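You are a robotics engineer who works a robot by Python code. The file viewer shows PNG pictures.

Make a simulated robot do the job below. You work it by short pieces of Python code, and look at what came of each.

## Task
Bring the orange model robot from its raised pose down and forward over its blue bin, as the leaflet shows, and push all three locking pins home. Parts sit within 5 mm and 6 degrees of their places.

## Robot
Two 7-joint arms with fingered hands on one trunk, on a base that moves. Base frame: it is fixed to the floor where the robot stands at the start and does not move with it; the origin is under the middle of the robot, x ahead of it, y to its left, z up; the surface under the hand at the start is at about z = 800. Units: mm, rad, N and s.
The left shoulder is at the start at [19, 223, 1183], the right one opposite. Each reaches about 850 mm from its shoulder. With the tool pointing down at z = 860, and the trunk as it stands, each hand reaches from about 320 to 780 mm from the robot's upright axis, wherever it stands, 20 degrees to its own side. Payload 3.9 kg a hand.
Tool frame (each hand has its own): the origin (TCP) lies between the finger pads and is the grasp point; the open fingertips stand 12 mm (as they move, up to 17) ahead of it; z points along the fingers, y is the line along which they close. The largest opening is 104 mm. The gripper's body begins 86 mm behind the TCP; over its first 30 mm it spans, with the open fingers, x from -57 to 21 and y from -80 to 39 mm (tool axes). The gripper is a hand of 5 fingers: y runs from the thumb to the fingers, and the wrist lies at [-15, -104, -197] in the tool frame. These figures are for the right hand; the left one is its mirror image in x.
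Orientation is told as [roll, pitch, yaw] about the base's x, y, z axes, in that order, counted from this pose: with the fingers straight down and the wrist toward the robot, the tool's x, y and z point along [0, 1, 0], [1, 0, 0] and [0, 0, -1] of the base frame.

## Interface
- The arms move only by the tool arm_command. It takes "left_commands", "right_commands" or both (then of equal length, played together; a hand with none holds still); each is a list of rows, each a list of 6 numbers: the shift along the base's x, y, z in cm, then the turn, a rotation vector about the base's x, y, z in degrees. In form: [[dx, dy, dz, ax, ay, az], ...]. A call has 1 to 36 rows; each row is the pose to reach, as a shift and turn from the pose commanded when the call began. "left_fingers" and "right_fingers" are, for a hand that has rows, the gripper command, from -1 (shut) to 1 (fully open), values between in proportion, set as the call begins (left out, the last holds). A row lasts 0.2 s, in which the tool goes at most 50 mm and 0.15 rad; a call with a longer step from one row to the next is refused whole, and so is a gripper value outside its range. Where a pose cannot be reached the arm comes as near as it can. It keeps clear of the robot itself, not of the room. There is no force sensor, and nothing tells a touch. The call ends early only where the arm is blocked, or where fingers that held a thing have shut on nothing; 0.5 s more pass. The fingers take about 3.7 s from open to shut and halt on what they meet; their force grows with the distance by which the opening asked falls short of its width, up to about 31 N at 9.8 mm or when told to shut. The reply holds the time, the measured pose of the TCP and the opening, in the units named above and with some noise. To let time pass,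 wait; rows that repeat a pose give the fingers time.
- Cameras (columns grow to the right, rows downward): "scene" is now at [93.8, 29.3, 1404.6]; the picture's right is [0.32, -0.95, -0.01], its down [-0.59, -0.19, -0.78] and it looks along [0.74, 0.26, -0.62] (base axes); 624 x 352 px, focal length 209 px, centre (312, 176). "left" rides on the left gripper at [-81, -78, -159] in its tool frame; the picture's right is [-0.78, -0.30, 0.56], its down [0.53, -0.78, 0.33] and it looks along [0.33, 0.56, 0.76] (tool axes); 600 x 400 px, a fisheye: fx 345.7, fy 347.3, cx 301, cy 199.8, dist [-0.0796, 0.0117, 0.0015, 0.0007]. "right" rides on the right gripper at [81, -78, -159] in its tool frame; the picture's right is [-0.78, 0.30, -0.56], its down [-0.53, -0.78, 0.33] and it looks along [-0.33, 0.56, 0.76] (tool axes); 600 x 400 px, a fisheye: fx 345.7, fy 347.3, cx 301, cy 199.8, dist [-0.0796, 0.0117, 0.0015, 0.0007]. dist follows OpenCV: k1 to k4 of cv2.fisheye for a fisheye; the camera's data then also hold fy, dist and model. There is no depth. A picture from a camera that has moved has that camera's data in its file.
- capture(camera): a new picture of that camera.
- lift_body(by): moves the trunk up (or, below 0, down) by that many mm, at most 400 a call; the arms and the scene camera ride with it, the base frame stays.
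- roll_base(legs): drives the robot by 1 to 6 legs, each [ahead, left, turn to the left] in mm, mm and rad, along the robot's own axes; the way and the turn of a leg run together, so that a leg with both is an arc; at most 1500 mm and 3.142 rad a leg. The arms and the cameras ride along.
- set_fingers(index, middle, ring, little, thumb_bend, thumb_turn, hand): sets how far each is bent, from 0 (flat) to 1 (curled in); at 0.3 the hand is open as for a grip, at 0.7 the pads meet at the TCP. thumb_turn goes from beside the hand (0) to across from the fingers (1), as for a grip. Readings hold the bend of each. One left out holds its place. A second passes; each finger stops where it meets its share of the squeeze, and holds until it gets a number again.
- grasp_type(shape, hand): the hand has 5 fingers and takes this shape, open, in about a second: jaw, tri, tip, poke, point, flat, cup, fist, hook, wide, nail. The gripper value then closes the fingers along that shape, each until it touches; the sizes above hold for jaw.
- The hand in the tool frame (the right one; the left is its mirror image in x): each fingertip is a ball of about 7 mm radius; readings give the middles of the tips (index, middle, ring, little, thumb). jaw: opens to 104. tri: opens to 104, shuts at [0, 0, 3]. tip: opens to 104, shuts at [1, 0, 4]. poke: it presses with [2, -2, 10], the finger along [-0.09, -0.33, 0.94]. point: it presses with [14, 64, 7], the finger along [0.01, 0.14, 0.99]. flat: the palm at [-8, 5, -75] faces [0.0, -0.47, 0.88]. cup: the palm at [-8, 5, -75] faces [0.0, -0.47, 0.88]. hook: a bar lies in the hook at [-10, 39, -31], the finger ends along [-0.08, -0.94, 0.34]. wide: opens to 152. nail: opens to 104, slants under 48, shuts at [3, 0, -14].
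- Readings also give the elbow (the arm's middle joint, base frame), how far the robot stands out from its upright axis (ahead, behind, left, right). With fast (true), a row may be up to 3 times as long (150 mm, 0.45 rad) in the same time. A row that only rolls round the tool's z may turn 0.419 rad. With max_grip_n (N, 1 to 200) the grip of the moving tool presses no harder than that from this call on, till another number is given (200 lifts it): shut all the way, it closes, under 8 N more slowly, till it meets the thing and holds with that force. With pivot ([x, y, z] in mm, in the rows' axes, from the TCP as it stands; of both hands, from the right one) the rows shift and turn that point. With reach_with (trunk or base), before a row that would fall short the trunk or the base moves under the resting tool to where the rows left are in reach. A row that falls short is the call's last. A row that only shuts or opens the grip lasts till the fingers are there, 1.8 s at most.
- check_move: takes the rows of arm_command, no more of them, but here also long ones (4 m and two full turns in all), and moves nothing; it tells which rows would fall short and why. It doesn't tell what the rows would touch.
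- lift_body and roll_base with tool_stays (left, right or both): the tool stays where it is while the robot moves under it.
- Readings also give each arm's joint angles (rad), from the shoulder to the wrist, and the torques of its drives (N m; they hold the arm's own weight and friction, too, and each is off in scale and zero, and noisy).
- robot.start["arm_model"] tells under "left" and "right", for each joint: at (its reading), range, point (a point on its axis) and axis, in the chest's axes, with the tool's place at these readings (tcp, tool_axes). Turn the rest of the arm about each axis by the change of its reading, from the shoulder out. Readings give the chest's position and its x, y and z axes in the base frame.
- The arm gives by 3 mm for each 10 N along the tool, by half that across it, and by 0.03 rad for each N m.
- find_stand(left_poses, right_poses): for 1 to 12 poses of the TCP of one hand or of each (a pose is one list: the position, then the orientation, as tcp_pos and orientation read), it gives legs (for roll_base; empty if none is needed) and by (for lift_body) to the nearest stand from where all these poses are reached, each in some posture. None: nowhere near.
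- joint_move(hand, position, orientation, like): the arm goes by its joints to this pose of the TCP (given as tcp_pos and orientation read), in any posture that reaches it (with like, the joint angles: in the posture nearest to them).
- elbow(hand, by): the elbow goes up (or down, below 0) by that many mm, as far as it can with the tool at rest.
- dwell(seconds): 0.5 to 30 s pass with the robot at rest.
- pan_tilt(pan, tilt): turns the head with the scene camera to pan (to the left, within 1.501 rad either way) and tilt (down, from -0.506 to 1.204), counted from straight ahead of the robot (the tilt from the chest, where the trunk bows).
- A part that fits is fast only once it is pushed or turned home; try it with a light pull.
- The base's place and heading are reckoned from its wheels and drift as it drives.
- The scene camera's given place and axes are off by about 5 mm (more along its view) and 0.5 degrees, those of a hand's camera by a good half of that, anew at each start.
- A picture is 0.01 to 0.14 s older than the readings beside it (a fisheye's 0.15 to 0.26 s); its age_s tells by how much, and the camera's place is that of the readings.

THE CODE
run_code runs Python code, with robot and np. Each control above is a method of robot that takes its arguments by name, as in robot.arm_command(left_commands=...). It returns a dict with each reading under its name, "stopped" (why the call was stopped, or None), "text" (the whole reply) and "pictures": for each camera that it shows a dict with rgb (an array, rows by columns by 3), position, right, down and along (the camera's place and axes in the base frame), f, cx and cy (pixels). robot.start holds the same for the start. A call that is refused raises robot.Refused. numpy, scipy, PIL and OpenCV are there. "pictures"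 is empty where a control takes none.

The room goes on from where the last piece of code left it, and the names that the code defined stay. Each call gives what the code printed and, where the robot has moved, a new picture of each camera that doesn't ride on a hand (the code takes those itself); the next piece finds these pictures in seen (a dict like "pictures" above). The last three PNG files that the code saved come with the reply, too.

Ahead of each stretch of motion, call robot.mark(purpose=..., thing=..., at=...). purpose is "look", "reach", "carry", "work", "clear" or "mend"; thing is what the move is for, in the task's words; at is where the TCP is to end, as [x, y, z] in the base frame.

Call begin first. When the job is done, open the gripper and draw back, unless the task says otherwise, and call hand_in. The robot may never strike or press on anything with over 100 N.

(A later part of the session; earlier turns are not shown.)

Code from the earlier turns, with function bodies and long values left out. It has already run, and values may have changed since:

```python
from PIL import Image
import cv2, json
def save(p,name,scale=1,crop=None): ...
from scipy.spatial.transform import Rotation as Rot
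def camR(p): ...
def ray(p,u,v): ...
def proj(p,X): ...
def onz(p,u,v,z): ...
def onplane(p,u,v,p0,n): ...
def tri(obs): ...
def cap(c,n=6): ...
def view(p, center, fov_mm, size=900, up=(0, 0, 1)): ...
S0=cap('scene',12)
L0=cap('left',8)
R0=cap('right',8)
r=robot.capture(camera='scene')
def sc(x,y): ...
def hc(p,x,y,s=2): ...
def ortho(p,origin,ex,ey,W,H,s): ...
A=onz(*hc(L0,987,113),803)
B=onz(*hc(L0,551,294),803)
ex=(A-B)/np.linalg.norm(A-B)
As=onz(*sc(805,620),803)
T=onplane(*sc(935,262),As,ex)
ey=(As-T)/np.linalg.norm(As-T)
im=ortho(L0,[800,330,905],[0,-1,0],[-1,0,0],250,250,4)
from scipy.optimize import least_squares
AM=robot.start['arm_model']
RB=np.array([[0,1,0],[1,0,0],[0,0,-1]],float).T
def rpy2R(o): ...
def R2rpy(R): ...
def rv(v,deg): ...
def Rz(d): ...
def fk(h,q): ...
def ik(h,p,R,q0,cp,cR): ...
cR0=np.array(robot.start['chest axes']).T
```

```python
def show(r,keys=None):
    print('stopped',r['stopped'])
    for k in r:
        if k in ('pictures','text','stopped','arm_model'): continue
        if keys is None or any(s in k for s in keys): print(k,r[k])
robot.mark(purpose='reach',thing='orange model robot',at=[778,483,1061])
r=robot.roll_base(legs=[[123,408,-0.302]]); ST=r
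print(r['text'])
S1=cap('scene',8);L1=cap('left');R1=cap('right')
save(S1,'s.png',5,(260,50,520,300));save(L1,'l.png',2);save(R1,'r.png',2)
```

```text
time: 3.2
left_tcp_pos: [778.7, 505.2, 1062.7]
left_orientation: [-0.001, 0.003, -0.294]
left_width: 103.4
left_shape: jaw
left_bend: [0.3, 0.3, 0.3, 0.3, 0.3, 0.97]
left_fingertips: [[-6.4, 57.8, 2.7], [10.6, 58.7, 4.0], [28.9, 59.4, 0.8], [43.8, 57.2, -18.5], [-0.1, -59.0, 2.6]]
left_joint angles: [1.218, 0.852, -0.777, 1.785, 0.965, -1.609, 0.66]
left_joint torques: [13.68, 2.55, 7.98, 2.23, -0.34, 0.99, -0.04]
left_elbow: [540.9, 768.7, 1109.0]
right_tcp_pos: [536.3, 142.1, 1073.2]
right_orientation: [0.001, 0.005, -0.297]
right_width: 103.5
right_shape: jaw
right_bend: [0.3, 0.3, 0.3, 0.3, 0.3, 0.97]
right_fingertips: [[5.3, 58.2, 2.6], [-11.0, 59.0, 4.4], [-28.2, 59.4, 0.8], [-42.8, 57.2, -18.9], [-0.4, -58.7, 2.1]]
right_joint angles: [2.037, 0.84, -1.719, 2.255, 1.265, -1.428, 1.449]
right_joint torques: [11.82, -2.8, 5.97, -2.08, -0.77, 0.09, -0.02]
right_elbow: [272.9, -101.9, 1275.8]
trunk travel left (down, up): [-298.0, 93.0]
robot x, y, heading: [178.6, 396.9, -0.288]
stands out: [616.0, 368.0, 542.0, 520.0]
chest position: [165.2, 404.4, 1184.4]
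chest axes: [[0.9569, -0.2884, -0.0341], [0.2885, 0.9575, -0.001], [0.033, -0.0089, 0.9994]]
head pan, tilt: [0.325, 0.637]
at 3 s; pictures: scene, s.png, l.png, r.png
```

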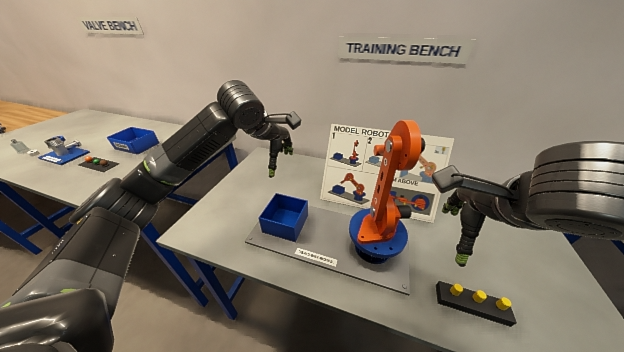

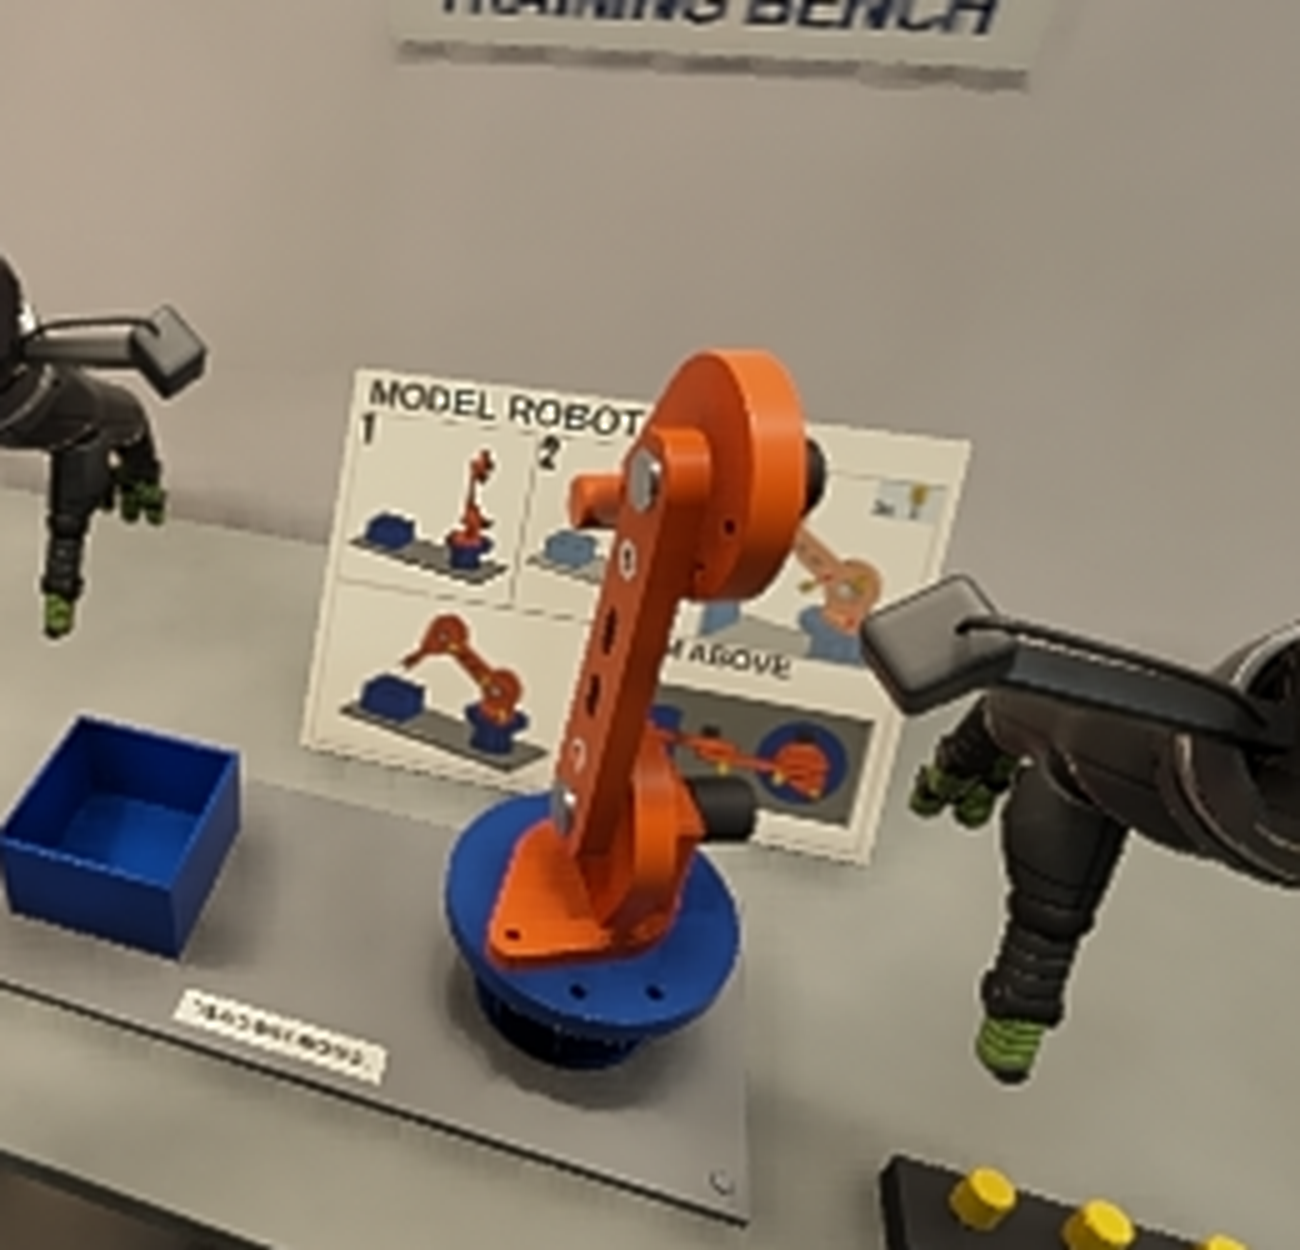

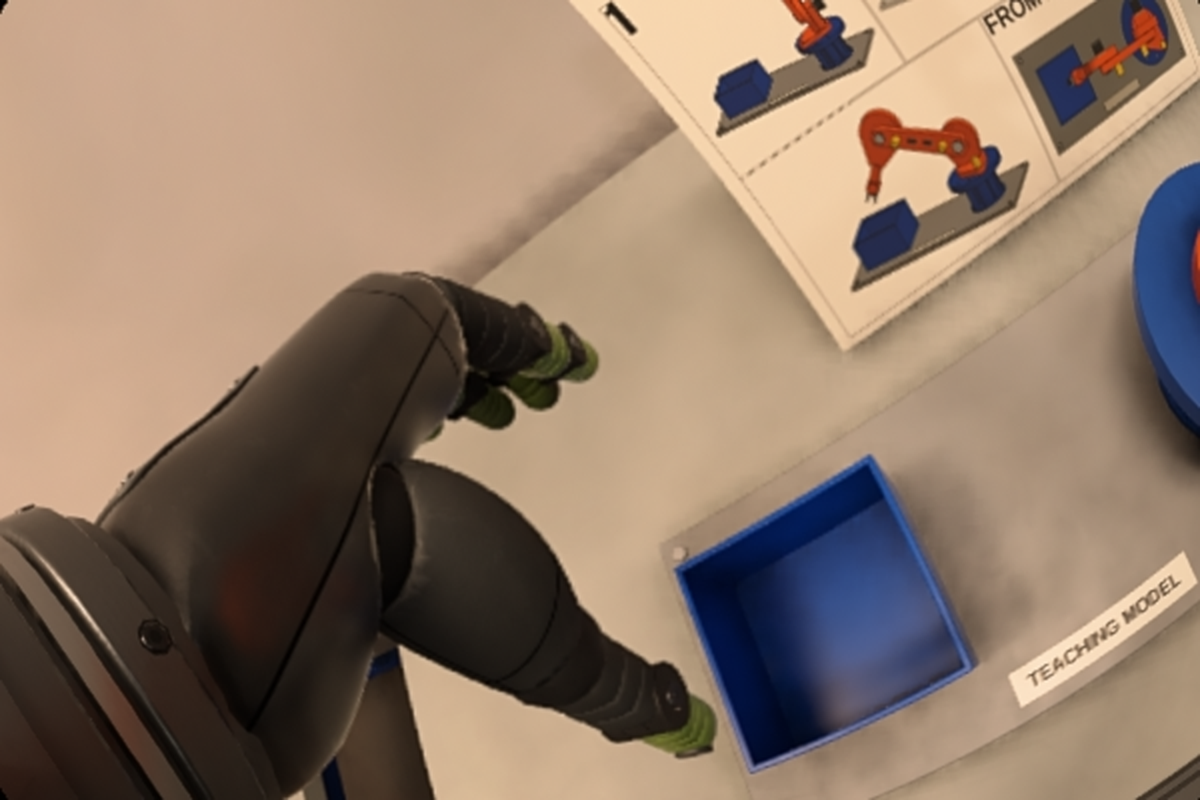

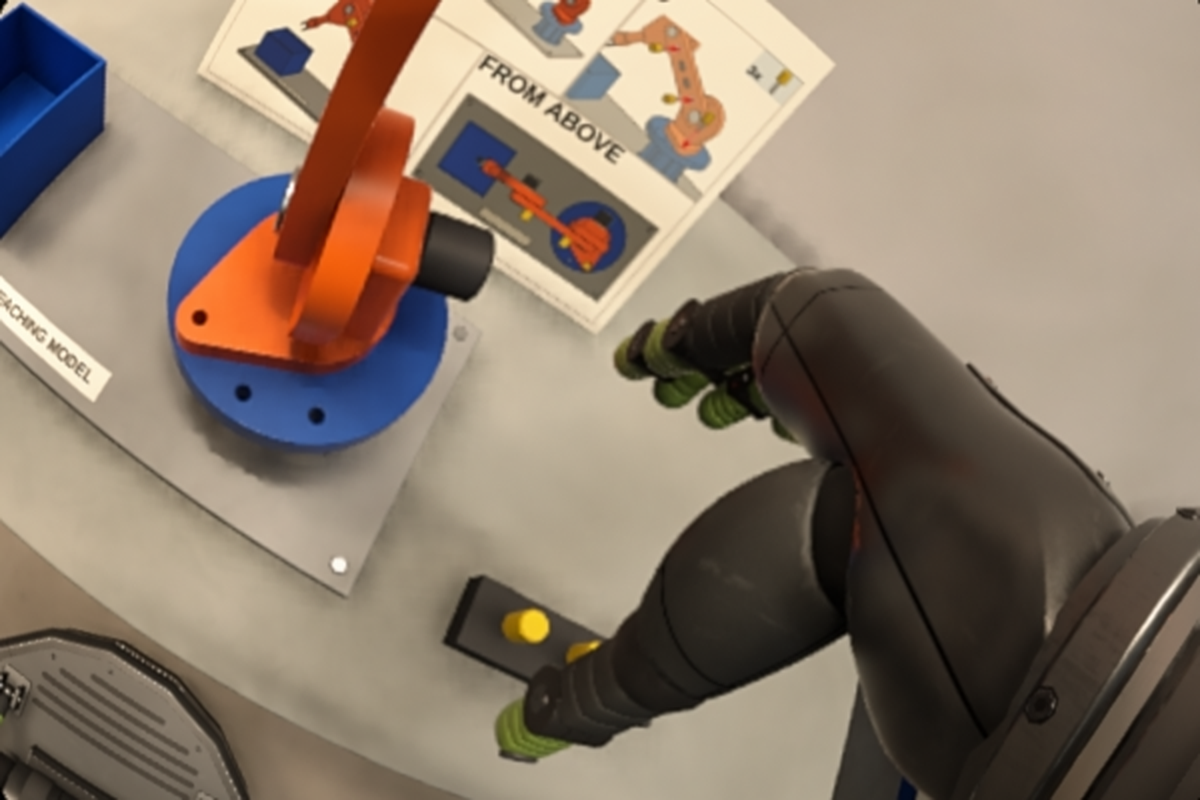

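```python
im=ortho(L1,B-ey*300-ex*10,ex,ey,440,310,5); Image.fromarray(im).crop((0,600,2200,1550)).resize((1760,760)).save('a.png')
Image.fromarray(im).crop((100,750,1150,1500)).save('c.png')
im=ortho(R1,B-ey*300-ex*10,ex,ey,450,310,4); Image.fromarray(im).crop((600,0,1800,1240)).save('b.png')
```

```text
at 3 s; pictures: a.png, c.png, b.png
```

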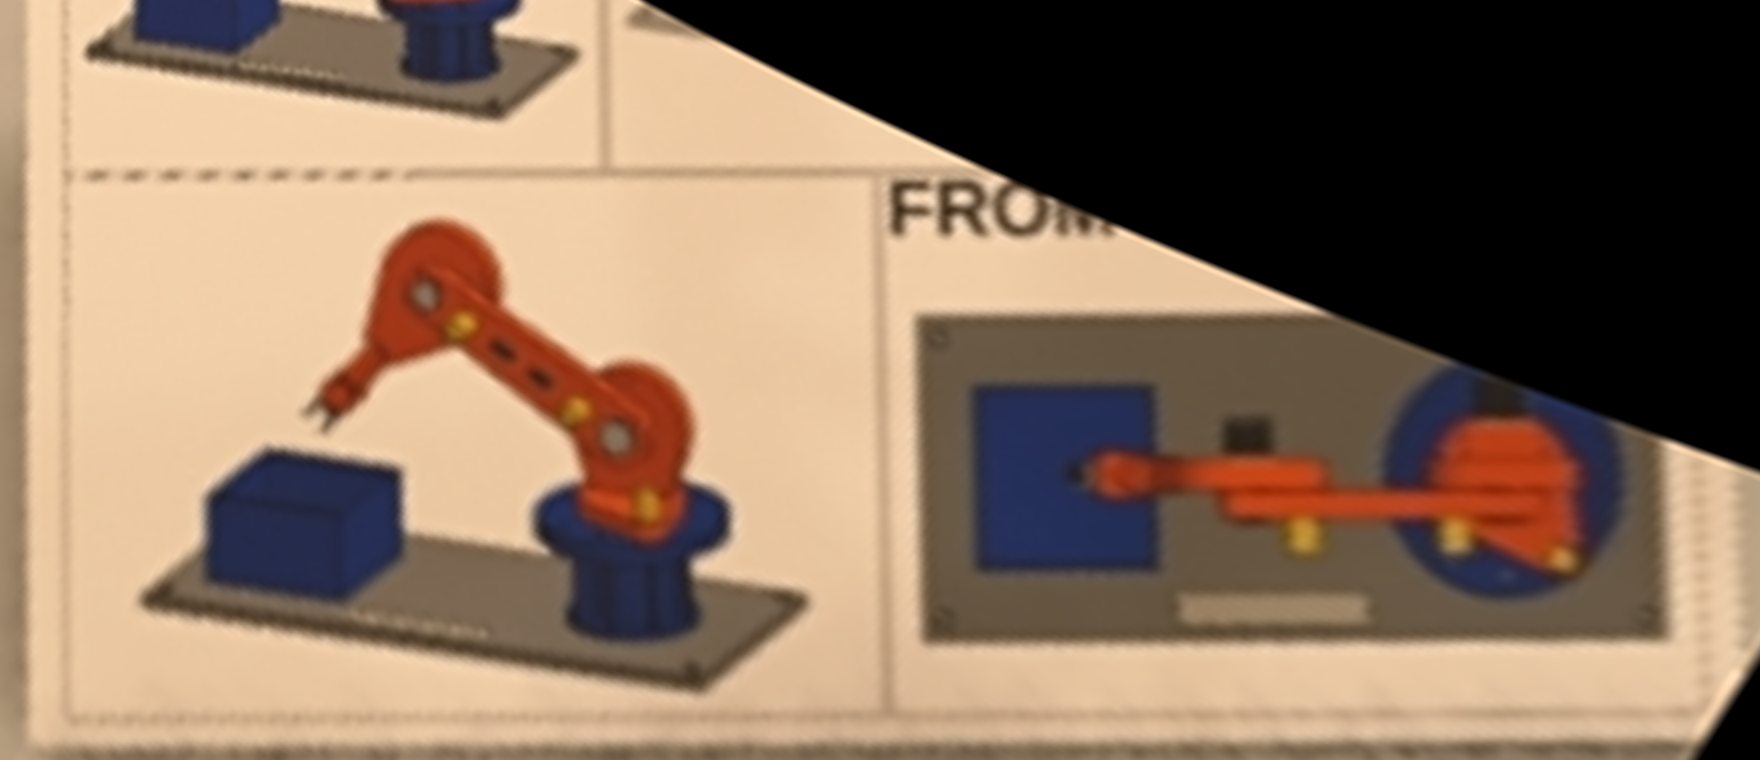

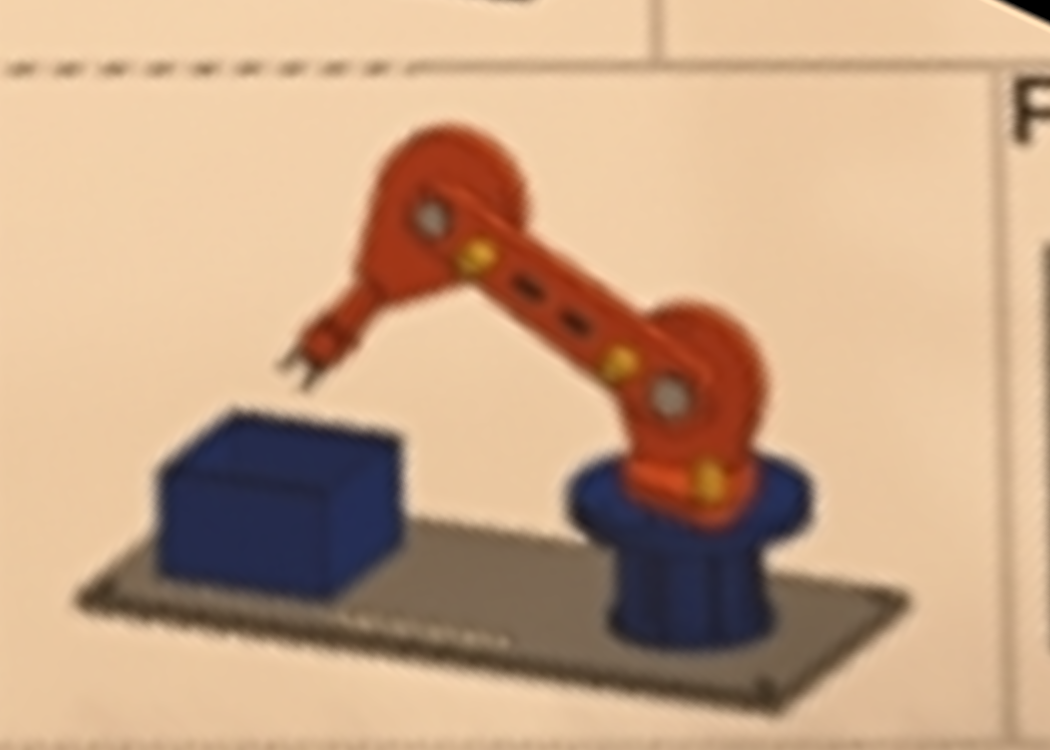

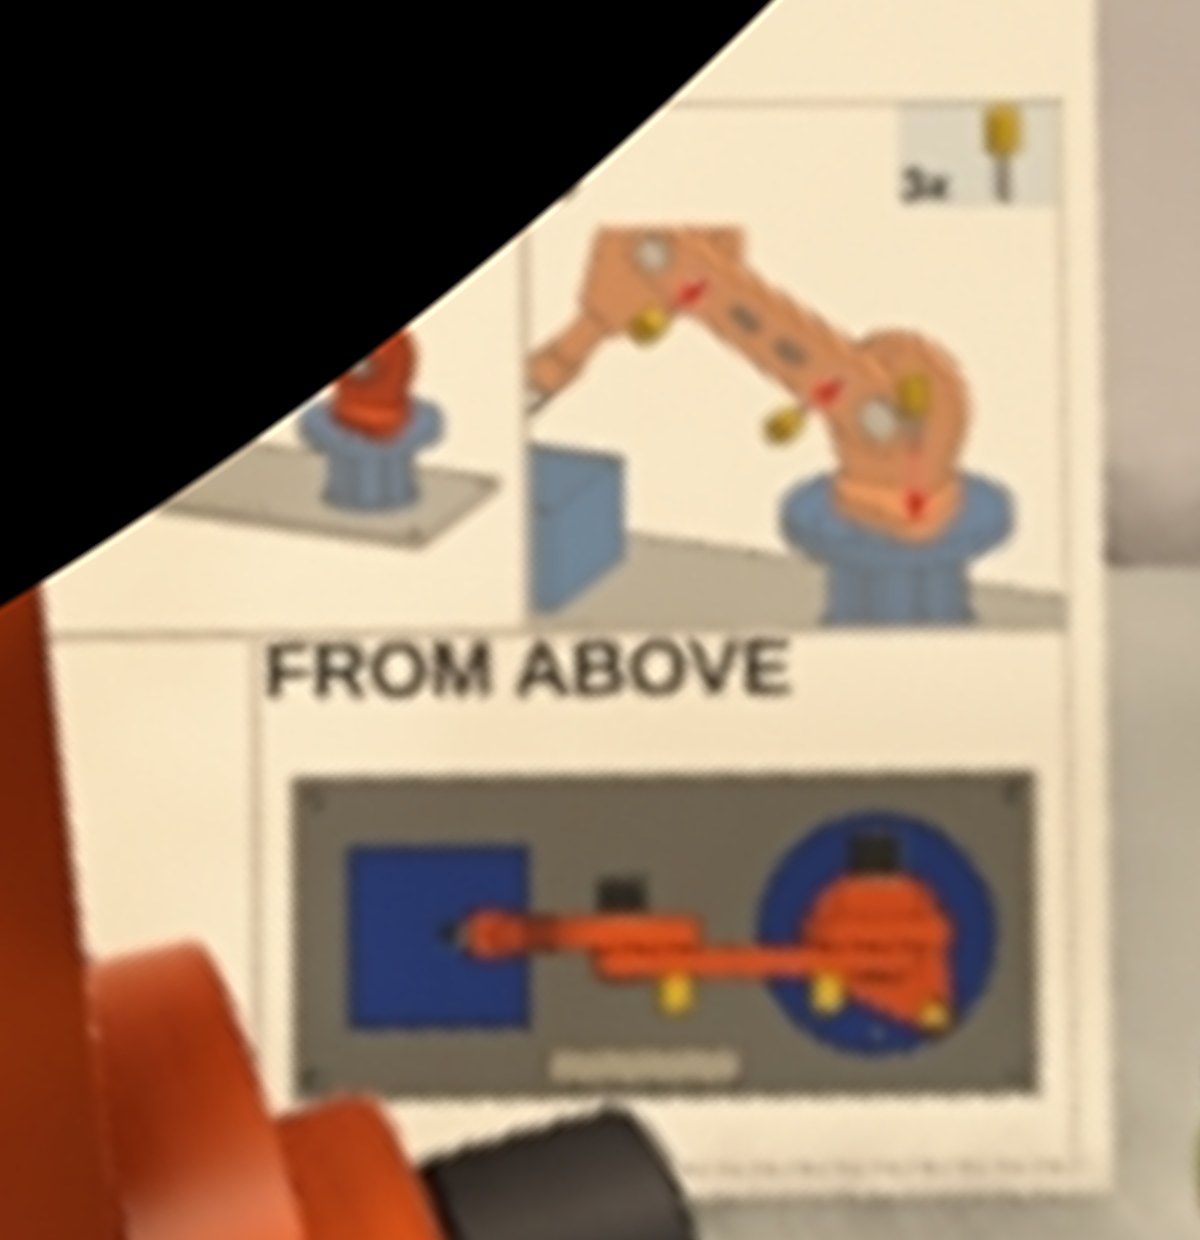

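```python
for c in ['left','right','scene']:
    ps=[robot.capture(camera=c)['pictures'][c] for i in range(5)]
    for p in ps: print(c,p['position'],np.round(p['along'],4).tolist(),np.round(p['right'],4).tolist())
    print(np.std(ps[0]['rgb'].astype(float)-ps[1]['rgb']))
for h,p in (('left',L1),('right',R1)):
    R=rpy2R(ST[h+'_orientation']);print(R.T@(p['position']-np.array(ST[h+'_tcp_pos'])));print(R.T@camR(p))
for h,p in (('left',L0),('right',R0)):
    R=rpy2R(robot.start[h+'_orientation']);print(R.T@(p['position']-np.array(robot.start[h+'_tcp_pos'])));print(R.T@camR(p))
from PIL import ImageDraw
def tiles(items,name,half=12,s=10,cols=6):
    # items: (label,p,u,v[,extra marks])
    n=len(items);W=(2*half+1)*s;rows=(n+cols-1)//cols
    out=Image.new('RGB',(min(cols,n)*(W+4),rows*(W+4)))
    for i,it in enumerate(items):
        lab,p,u,v=it[:4]
        g=(np.arange(W)+.5-W/2)/s
        mx,my=np.meshgrid(g+u,g+v)
        im=Image.fromarray(cv2.remap(p['rgb'],mx.astype(np.float32),my.astype(np.float32),cv2.INTER_CUBIC))
        d=ImageDraw.Draw(im);c=W/2-.5
        for a,b in [((-14,0),(-4,0)),((4,0),(14,0)),((0,-14),(0,-4)),((0,4),(0,14))]:
            d.line([c+a[0],c+a[1],c+b[0],c+b[1]],fill=(0,255,0))
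        if len(it)>4:
            for q in it[4]:
                x,y=c+(q[0]-u)*s,c+(q[1]-v)*s; d.ellipse([x-1,y-1,x+1,y+1],fill=(0,255,255))
        d.rectangle([0,0,W,12],fill=(0,0,0));d.text((2,0),f'{lab} {u:.1f},{v:.1f}',fill=(255,255,0))
        out.paste(im,((i%cols)*(W+4),(i//cols)*(W+4)))
    out.save(name)
```

```text
left [ 679.5  449.4 1222.7] [0.6254, 0.1599, -0.7636] [-0.5088, -0.6585, -0.5546]
left [ 679.5  449.4 1222.7] [0.6254, 0.1599, -0.7636] [-0.5088, -0.6585, -0.5546]
left [ 679.5  449.4 1222.7] [0.6254, 0.1599, -0.7636] [-0.5088, -0.6585, -0.5546]
left [ 679.5  449.4 1222.7] [0.6254, 0.1599, -0.7636] [-0.5088, -0.6585, -0.5546]
left [ 679.5  449.4 1222.7] [0.6254, 0.1599, -0.7636] [-0.5088, -0.6585, -0.5546]
2.408881053537236
right [ 484.4  241.7 1233.6] [0.4328, -0.4815, -0.7621] [0.059, -0.8285, 0.5569]
right [ 484.4  241.7 1233.6] [0.4328, -0.4815, -0.7621] [0.059, -0.8285, 0.5569]
right [ 484.4  241.7 1233.6] [0.4328, -0.4815, -0.7621] [0.059, -0.8285, 0.5569]
right [ 484.4  241.7 1233.6] [0.4328, -0.4815, -0.7621] [0.059, -0.8285, 0.5569]
right [ 484.4  241.7 1233.6] [0.4328, -0.4815, -0.7621] [0.059, -0.8285, 0.5569]
6.798770027668126
scene [ 281.4  400.2 1404.6] [0.7835, 0.0315, -0.6206] [0.0323, -0.9994, -0.01]
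scene [ 281.4  400.2 1404.6] [0.7835, 0.0315, -0.6206] [0.0323, -0.9994, -0.01]
scene [ 281.4  400.2 1404.6] [0.7835, 0.0315, -0.6206] [0.0323, -0.9994, -0.01]
scene [ 281.4  400.2 1404.6] [0.7835, 0.0315, -0.6206] [0.0323, -0.9994, -0.01]
scene [ 281.4  400.2 1404.6] [0.7835, 0.0315, -0.6206] [0.0323, -0.9994, -0.01]
1.0822823058842987
[ -82.312  -79.253 -159.681]
[[-0.777  0.533  0.335]
 [-0.294 -0.778  0.555]
 [ 0.556  0.332  0.762]]
[  80.211  -79.577 -159.924]
[[-0.774 -0.537 -0.334]
 [ 0.296 -0.775  0.559]
 [-0.559  0.334  0.759]]
[ -81.961  -77.1   -160.818]
[[-0.776  0.535  0.333]
 [-0.297 -0.777  0.555]
 [ 0.556  0.331  0.762]]
[  82.422  -78.664 -160.265]
[[-0.776 -0.533 -0.336]
 [ 0.293 -0.777  0.557]
 [-0.558  0.334  0.76 ]]
at 3 s; pictures: none, as the robot has not moved
```

```python
V={'S0':S0,'L0':L0,'R0':R0,'S1':S1,'L1':L1,'R1':R1}
def z2(x,y): return ((x+.5)/2-.5,(y+.5)/2-.5)
def s0(x,y): return (215+(x+.5)/5-.5,70+(y+.5)/5-.5)
def s1(x,y): return (260+(x+.5)/5-.5,50+(y+.5)/5-.5)
def blob(p,u,v,rad,mode='dark',up=6,frac=.5):
    # centroid of the half-level region around (u,v)
    n=int(rad*2*up)+1;g=(np.arange(n)-n//2)/up
    mx,my=np.meshgrid(g+u,g+v)
    im=cv2.remap(p['rgb'].astype(np.float32),mx.astype(np.float32),my.astype(np.float32),cv2.INTER_CUBIC)
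    if mode=='dark':
        ch=np.argmax(np.median(im.reshape(-1,3),0)); a=-im[...,ch]
    elif mode=='bright': a=im.mean(2)
    elif mode=='blue': a=im[...,2]
    elif mode=='yellow': a=im[...,1]-im[...,2]
    rr=np.hypot(mx-u,my-v)
    bg=np.median(a[(rr>rad*.8)&(rr<rad)]);inner=np.where(rr<rad*.45,a,-1e9);pk=inner.max()
    m=((a>bg+frac*(pk-bg))&(rr<rad)).astype(np.uint8)
    nl,lab=cv2.connectedComponents(m);m=lab==lab.ravel()[inner.argmax()]
    from scipy.ndimage import binary_fill_holes
    m=binary_fill_holes(m)
    return float(mx[m].mean()),float(my[m].mean())
OBS={}
def ob(v,n,uv,rad=None,mode='dark',sig=.5):
    if rad: uv=blob(V[v],*uv,rad,mode); uv=blob(V[v],*uv,rad,mode); sig=min(sig,.25)
    OBS[(v,n)]=(uv[0],uv[1],sig)
ob('S0','ha',s0(436,599),3.5);ob('S0','hb',s0(489,611),3.5);ob('S0','tab0',s0(402,552),2.5)
ob('S1','ha',s1(578,990),4);ob('S1','hb',s1(655,992),4);ob('S1','tab0',s1(512,934),3)
ob('L0','ha',z2(790,435),8);ob('L0','hb',z2(855,391),8);ob('L0','tab0',z2(705,423),7)
ob('R0','hb',z2(143,27),6)
ob('R1','ha',z2(243,393),8);ob('R1','hb',z2(317,415),8);ob('R1','tab0',z2(199,317),7)
for v,uv in [('S0',s0(522,772)),('L0',z2(988,480)),('R0',z2(121,186)),('S1',s1(722,1182)),('R1',z2(339,565))]: ob(v,'scFR',uv)
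for v,uv in [('S0',s0(652,620)),('L0',z2(910,221)),('R0',z2(311,84)),('R1',z2(460,332))]: ob(v,'scBR',uv)
for v,uv in [('S0',s0(88,529)),('S1',(252.5,238))]: ob(v,'scFL',uv)
for v,uv in [('S0',s0(686,793)),('L0',z2(1153,374)),('R0',z2(219,250)),('S1',s1(990,1189)),('R1',z2(532,626))]: ob(v,'p1',uv)
for v,uv in [('S0',s0(759,831)),('R0',z2(264,308)),('S1',s1(1106,1223))]: ob(v,'p2',uv)
for v,uv in [('S0',s0(838,872)),('R0',z2(315,371)),('S1',(506,301))]: ob(v,'p3',uv)
for v,uv in [('S0',s0(805,620)),('L0',z2(987,113)),('R0',z2(443,132)),('S1',s1(868,864)),('R1',z2(596,333))]: ob(v,'lfBR',uv,sig=.8)
for v,uv in [('S0',s0(403,466)),('L0',z2(551,294)),('S1',s1(299,746)),('L1',z2(844,351)),('R1',z2(198,73))]: ob(v,'lfBL',uv,sig=.8)
for v,uv in [('S0',s0(935,262)),('S1',s1(972,440)),('R1',z2(835,65))]: ob(v,'lfTR',uv,sig=.8)
for v,uv in [('S0',s0(216,507)),('S1',s1(171,879)),('L1',z2(975,666))]: ob(v,'binFR',uv,sig=.8)
for v,uv in [('S1',s1(240,750)),('L1',z2(871,455)),('R1',z2(106,61))]: ob(v,'binBR',uv,sig=.8)
for v,uv in [('S0',s0(221,396)),('S1',s1(82,716)),('L1',z2(675,570)),('R1',z2(22,3))]: ob(v,'binBL',uv,sig=.8)
for v,uv in [('S0',s0(119,457)),('S1',s1(-7,839)),('L1',z2(751,772))]: ob(v,'binFL',uv,sig=.8)
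for v,uv in [('S0',s0(338,647)),('L0',z2(703,526)),('S1',s1(387,1051)),('L1',z2(1185,552)),('R1',z2(112,374)),('R0',z2(60,37))]: ob(v,'labBR',uv)
for v,uv in [('S0',s0(318,667)),('L0',z2(708,561)),('S1',s1(380,1086)),('R1',z2(94,402)),('R0',z2(41,52))]: ob(v,'labFR',uv)
for v,uv in [('S0',s0(207,599)),('S1',s1(173,1020)),('L1',z2(1021,708))]: ob(v,'labFL',uv)
for v,uv in [('S0',s0(226,585)),('S1',s1(185,990)),('L1',z2(1008,675))]: ob(v,'labBL',uv)
its=[(k[0]+' '+k[1],V[k[0]],o[0],o[1]) for k,o in OBS.items()]
tiles(its[:36],'a.png',half=10,s=10,cols=7);tiles(its[36:],'b.png',half=10,s=10,cols=7)
```

```text
at 3 s; pictures: a.png, b.png
```

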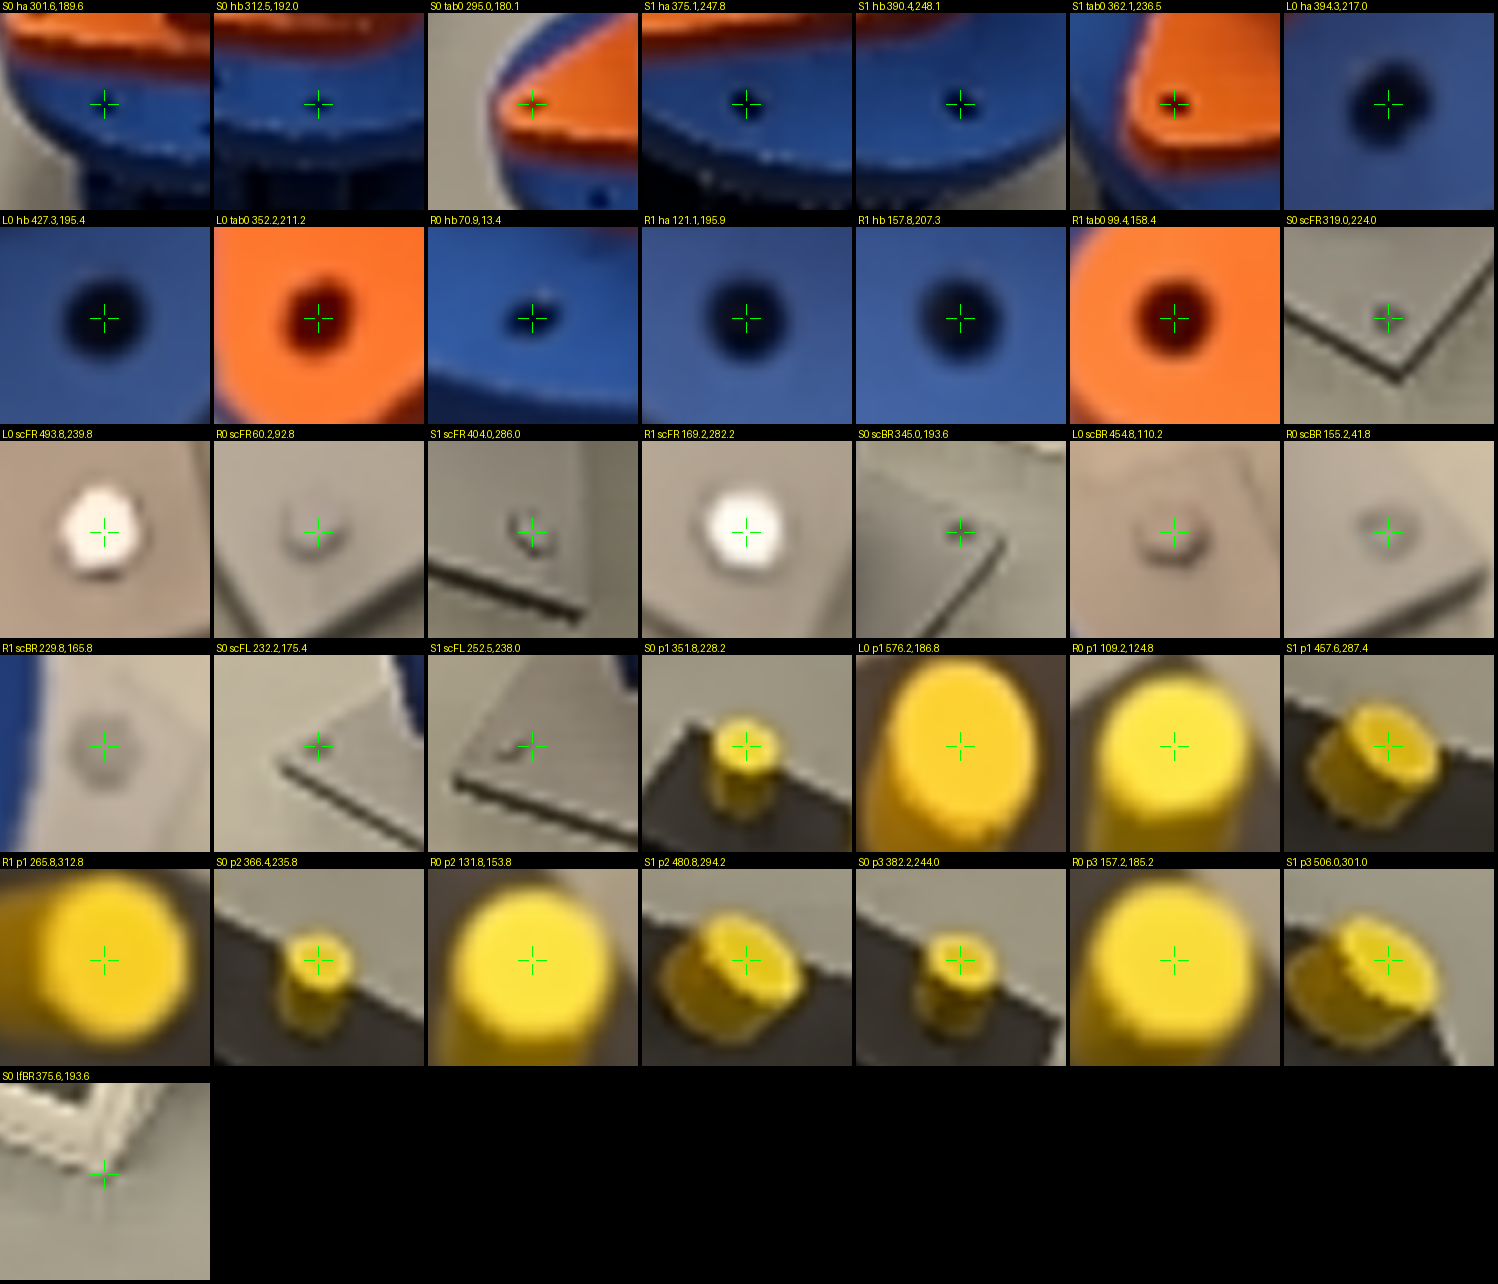

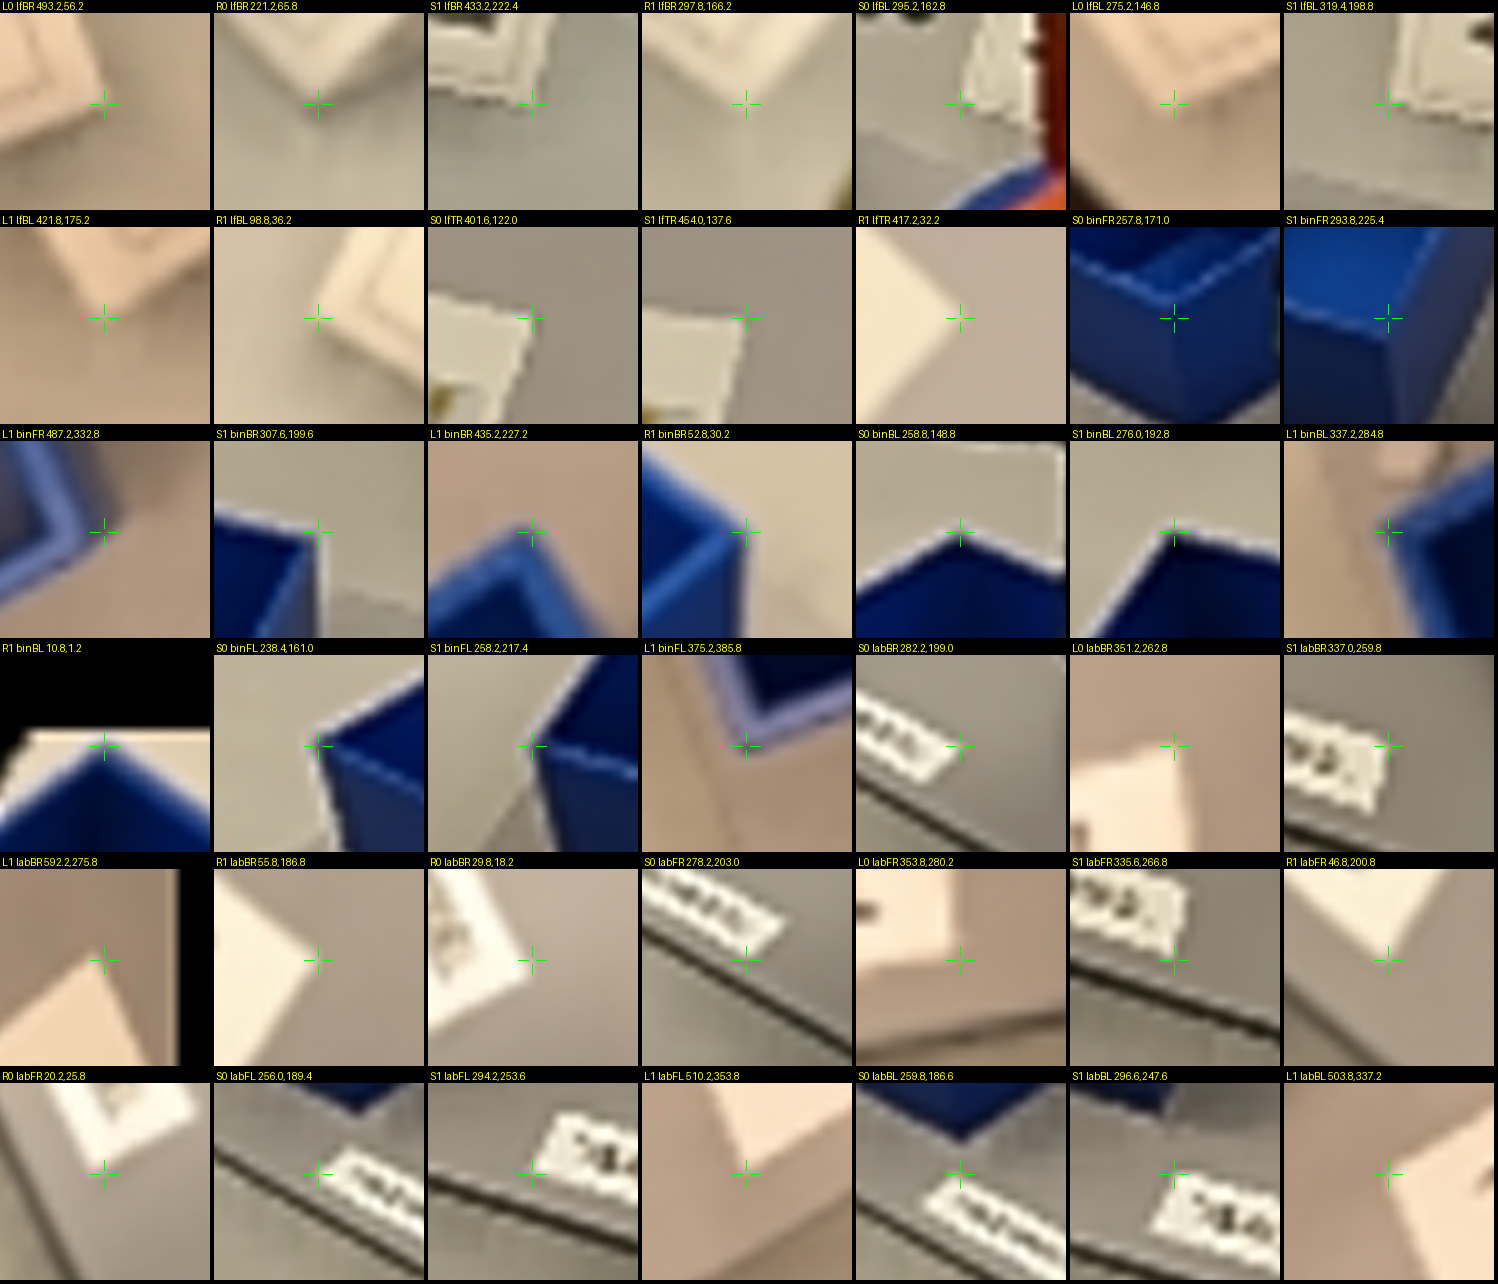

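```python
def nud(v,n,du,dv): o=OBS[(v,n)];OBS[(v,n)]=(o[0]+du,o[1]+dv,o[2])
nud('S1','scFL',-2.3,-.2);nud('L0','scFR',-.4,-.3);nud('R1','scFR',-.3,-.3);nud('R0','scFR',-.4,-.7);nud('L0','scBR',0,-.3);nud('S1','p1',.5,-.3);nud('R1','p1',.9,-.2);nud('S1','p2',.3,-.1);nud('S1','p3',0,.5);nud('L0','p1',.3,0);nud('R0','p2',0,.3)
nud('S0','binFR',0,-1);nud('S1','binFR',-.2,2);nud('L1','labBR',-.7,-.6);nud('L0','labFR',-.6,0)
from scipy.sparse import lil_matrix
CAL={'S':np.zeros(6),'L':np.zeros(6),'R':np.zeros(6)};DR=np.zeros(3);VN={};LM={}
def corr(p,c,cal=None,drift=None,vn=None):
    m=(cal or CAL)[c];R=camR(p);o=np.array(p['position'],float)+R@m[:3];R=R@Rot.from_rotvec(m[3:6]).as_matrix()
    if drift is not None:
        Q=Rot.from_rotvec([0,0,drift[2]]).as_matrix();o=Q@o+[drift[0],drift[1],0];R=Q@R
    if vn is not None: o=o+vn[:3];R=Rot.from_rotvec(vn[3:]).as_matrix()@R
    q=dict(p);q.update(position=o,right=R[:,0],down=R[:,1],along=R[:,2]);return q
def C(v): return corr(V[v],v[0],None,DR if v[1:]=='0' else None,VN.get(v))
def BA(sp=.3,sr=.0007,verbose=True,extra=None):
    global CAL,DR
    names=sorted({k[1] for k in OBS});names=[n for n in names if sum(k[1]==n for k in OBS)>=2]
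    views=sorted({k[0] for k in OBS})
    for n in names:
        if n not in LM: LM[n]=tri([(C(k[0]),o[0],o[1]) for k,o in OBS.items() if k[1]==n])[0]
    x0=np.r_[CAL['S'],CAL['L'],CAL['R'],DR,np.concatenate([VN.get(v,np.zeros(6)) for v in views]),np.concatenate([LM[n] for n in names])]
    nv=len(views);pri=np.r_[[5,5,8,.009,.009,.009],[3,3,4,.005,.005,.005]*2,[15,15,.02],([sp]*3+[sr]*3)*nv]
    per={v:[(names.index(k[1]),o) for k,o in OBS.items() if k[0]==v and k[1] in names] for v in views}
    def f(x,rep=False):
        cal={'S':x[:6],'L':x[6:12],'R':x[12:18]};X=x[21+6*nv:].reshape(-1,3);out=[x[:21+6*nv]/pri]
        for i,v in enumerate(views):
            if not per[v]: continue
            q=corr(V[v],v[0],cal,x[18:21] if v[1:]=='0' else None,x[21+6*i:27+6*i])
            o=np.array([a[1] for a in per[v]]);e=proj(q,X[[a[0] for a in per[v]]])-o[:,:2]
            if rep: print(v,'rms %.2f'%np.sqrt((e**2).mean()),[(names[a[0]],np.round(ee,1).tolist()) for a,ee in zip(per[v],e) if np.linalg.norm(ee)>2.2*a[1][2]],np.round(x[21+6*i:27+6*i]*[1,1,1,1e3,1e3,1e3],1))
            out.append((e/o[:,2:3]).ravel())
        if extra: out.append(np.array(extra(dict(zip(names,X)))))
        return np.concatenate(out)
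    s=least_squares(f,x0,x_scale=np.r_[pri,np.ones(3*len(names))],loss='soft_l1',f_scale=2)
    x=s.x;CAL={'S':x[:6],'L':x[6:12],'R':x[12:18]};DR=x[18:21]
    for i,v in enumerate(views): VN[v]=x[21+6*i:27+6*i]
    for n,X in zip(names,x[21+6*nv:].reshape(-1,3)): LM[n]=X
    sd=np.sqrt(np.diag(np.linalg.inv(s.jac.T@s.jac)))
    if verbose:
        f(x,True)
        for i,c in enumerate('SLR'): print(c,np.round(CAL[c]*[1,1,1,1e3,1e3,1e3],1),np.round(sd[6*i:6*i+6]*[1,1,1,1e3,1e3,1e3],1))
        print('drift',DR)
    return dict(zip(names,sd[21+6*nv:].reshape(-1,3)))
sd=BA()
for n in LM: print(n,np.round(LM[n],1),np.round(sd[n],1))
for a,b in [('scFR','scBR'),('scFR','scFL'),('binFR','binFL'),('p3','p1')]:
    d=LM[b]-LM[a];print(a,b,np.degrees(np.arctan2(d[1],d[0])),np.linalg.norm(d))
print('wrist',tri([(C('S0'),*s0(545,243)),(C('S1'),*s1(592,500))]))
save(S1,'s.png',10,(350,110,440,230))
```

```text
L0 rms 0.31 [] [-0.1  0.2 -0.   0.3  0.1  0.1]
L1 rms 0.13 [] [ 0.  -0.2  0.  -0.3 -0.  -0. ]
R0 rms 0.36 [] [ 0.  -0.1 -0.  -0.3 -0.  -0.1]
R1 rms 0.17 [] [ 0.   0.1  0.   0.4 -0.   0.1]
S0 rms 0.18 [] [ 0.  -0.   0.  -0.1 -0.2 -0.1]
S1 rms 0.26 [] [-0.   0.  -0.   0.1  0.2  0.1]
S [ 3.   1.1  3.   5.5  3.  -0.3] [3.  2.9 4.6 3.9 3.9 3.9]
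L [-1.6  1.  -0.8  0.   1.6 -2.4] [2.6 2.2 3.1 3.7 3.4 3.5]
R [ 0.4  0.3  1.  -3.3 -3.1  1.6] [2.3 2.4 2.7 3.4 3.5 3.1]
drift [-0.038  3.421  0.002]
binBL [833.  550.  892.1] [5.1 4.  6.5]
binBR [796.8 433.2 893.3] [4.4 2.8 6.1]
binFL [717.2 585.7 891.9] [3.6 4.3 6.7]
binFR [680.9 467.9 893.1] [3.2 3.  6.3]
ha [604.8 244.7 911.8] [2.7 2.7 5.5]
hb [605.  204.7 911.6] [2.7 3.  5.4]
labBL [661.8 461.2 818.7] [3.1 3.  6.9]
labBR [623.1 337.4 820.2] [2.8 2.5 6.5]
labFL [640.4 467.8 819.1] [3.  3.  6.8]
labFR [602.4 344.2 817. ] [2.8 2.6 6.8]
lfBL [891.5 389.2 808.4] [5.7 2.9 7.2]
lfBR [778.5 -11.8 811.9] [4.8 5.6 7.3]
lfTR [ 917.9  -49.9 1071.4] [8.  6.8 4.8]
p1 [530.3  49.4 866.7] [2.7 4.7 5.9]
p2 [516.1   2.2 866. ] [3.  5.2 6.2]
p3 [501.1 -45.4 866.8] [3.1 5.8 6.2]
scBR [730.6 106.8 820.9] [3.9 4.1 6.8]
scFL [689.1 616.1 824.1] [5.8 5.7 9.1]
scFR [550.3 162.6 821. ] [2.7 3.5 6.6]
tab0 [627.3 277.5 928.6] [2.8 2.5 5.4]
scFR scBR -17.195802167203077 188.73078154331913
scFR scFL 72.97629056621409 474.27281232905864
binFR binFL 72.84721187589736 123.33316778542336
p3 p1 72.85297586253483 99.1987932478654
wrist (array([ 803.721,  227.323, 1094.855]), [2.1, 2.1])
at 3 s; pictures: s.png
```

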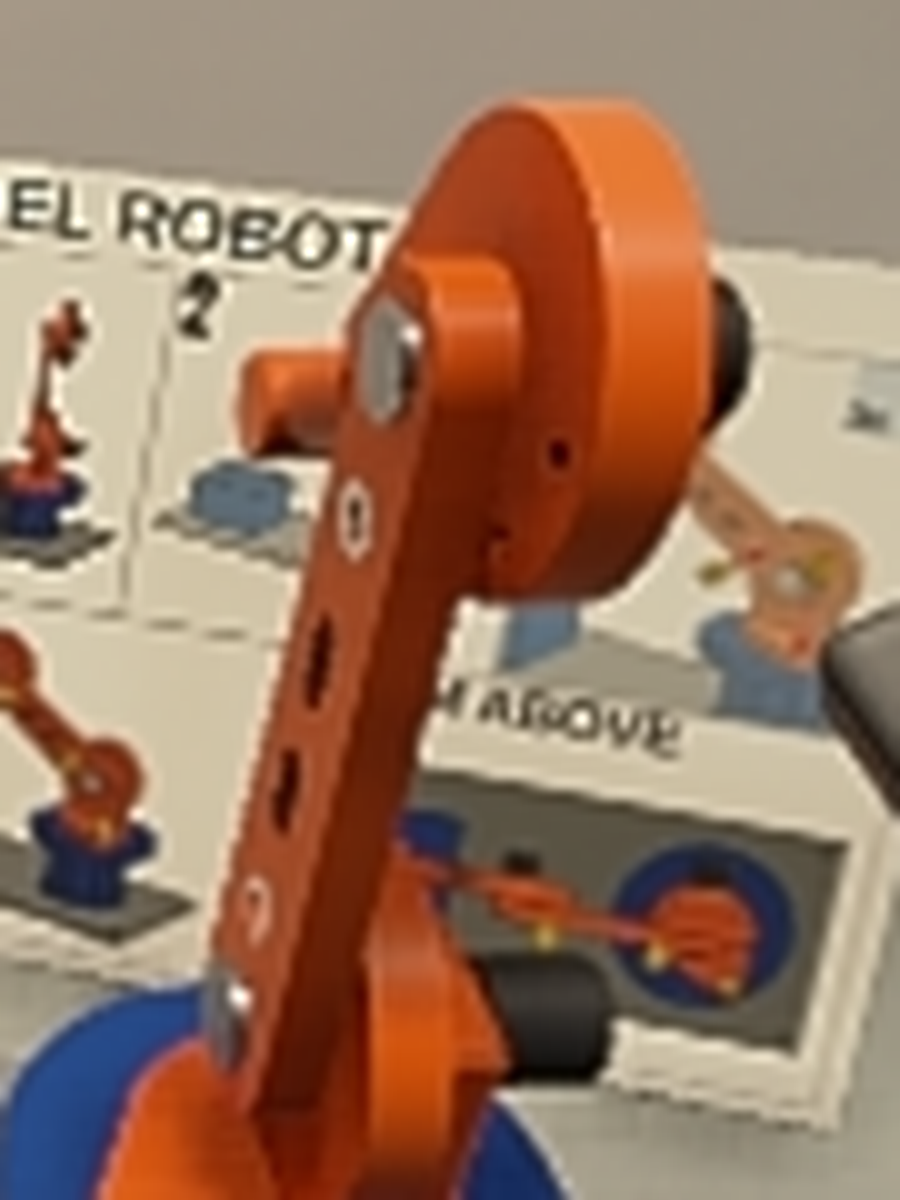

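```python
HB=-17.15; QB=Rz(HB)
mid=(LM['ha']+LM['hb'])/2
CEN=LM['ha']+QB@[66.6,0,0];print(CEN, np.linalg.norm((LM['tab0']-CEN)[:2]),np.degrees(np.arctan2(*(LM['tab0']-CEN)[[1,0]])))
M=dict(c=CEN[:2].copy(),zb=911.7,zt=928.6,zs=986,L=202,rp=43,rt=66.6,fu=29,ff=10.5,Rd=53)
def frames(th,lean,pitch,M=M):
    # th: arm heading in base frame (deg); lean from upright; pitch of forearm below horizontal
    a=Rz(th)@[1,0,0];n=Rz(th)@[0,1,0];z=np.array([0,0,1.])
    S=np.r_[M['c'],M['zs']];du=a*np.sin(np.radians(lean))+z*np.cos(np.radians(lean))
    E=S+M['L']*du;df=a*np.cos(np.radians(pitch))-z*np.sin(np.radians(pitch))
    return dict(a=a,n=n,S=S,E=E,du=du,df=df)
def circ(c,n,r,k=48):
    n=np.array(n,float);n=n/np.linalg.norm(n);a=np.cross(n,[.3,.5,.81]);a/=np.linalg.norm(a);b=np.cross(n,a);t=np.linspace(0,2*np.pi,k)
    return np.array(c)+r*(np.cos(t)[:,None]*a+np.sin(t)[:,None]*b)
def seg(a,b,k=12): return np.linspace(a,b,k)
def wire(th,lean,pitch,M=M):
    F=frames(th,lean,pitch,M);S,E,n,du,df=F['S'],F['E'],F['n'],F['du'],F['df'];W=[]
    W+=[circ(np.r_[M['c'],M['zb']],[0,0,1],80.5),circ(np.r_[M['c'],M['zt']]+Rz(th+125)@[M['rt'],0,0],[0,0,1],4)]
    for s in (1,-1): W+=[circ(S+s*n*M['ff'],n,M['Rd']),circ(E+s*n*M['ff'],n,M['Rd'])]
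    for P in (S,E): W+=[circ(P+n*M['fu'],n,21),circ(P+n*(M['fu']+3),n,12)]
    for P in (S+du*M['rp'],E-du*M['rp']): W+=[circ(P+n*M['fu'],n,4)]
    e=np.cross(n,du);g=np.cross(n,df)
    for s in (1,-1): W+=[seg(S+n*M['fu']+s*21*e,E+n*M['fu']+s*21*e),seg(E+n*M['ff']+df*22+s*g*48,E+n*M['ff']+df*82+s*g*20)]
    W+=[seg(E,E+df*184),circ(E+df*150,df,14)]
    return W
def overlay(p,W,s=2,crop=None,col=(0,255,0)):
    im=Image.fromarray(p['rgb']);x0=y0=0
    if crop: im=im.crop(crop);x0,y0=crop[:2]
    im=im.resize((int(im.width*s),int(im.height*s)),Image.BICUBIC);d=ImageDraw.Draw(im)
    for w in W:
        q=(proj(p,w)-[x0,y0]+.5)*s-.5;d.line([tuple(a) for a in q],fill=col)
    return im
W=wire(0.5,0,35)
a=overlay(C('S1'),W,7,(340,110,440,260));b=overlay(C('S0'),W,7,(270,70,360,220))
im=Image.new('RGB',(a.width+b.width,a.height));im.paste(a,(0,0));im.paste(b,(a.width,0));im.save('a.png')
a=overlay(C('L0'),W,3,(140,0,480,250));b=overlay(C('R1'),W,3,(70,0,270,250))
im=Image.new('RGB',(a.width+b.width,a.height));im.paste(a,(0,0));im.paste(b,(a.width,0));im.save('b.png')
```

```text
[668.412 225.043 911.816] 66.65101261992274 128.05676986633983
at 3 s; pictures: a.png, b.png
```

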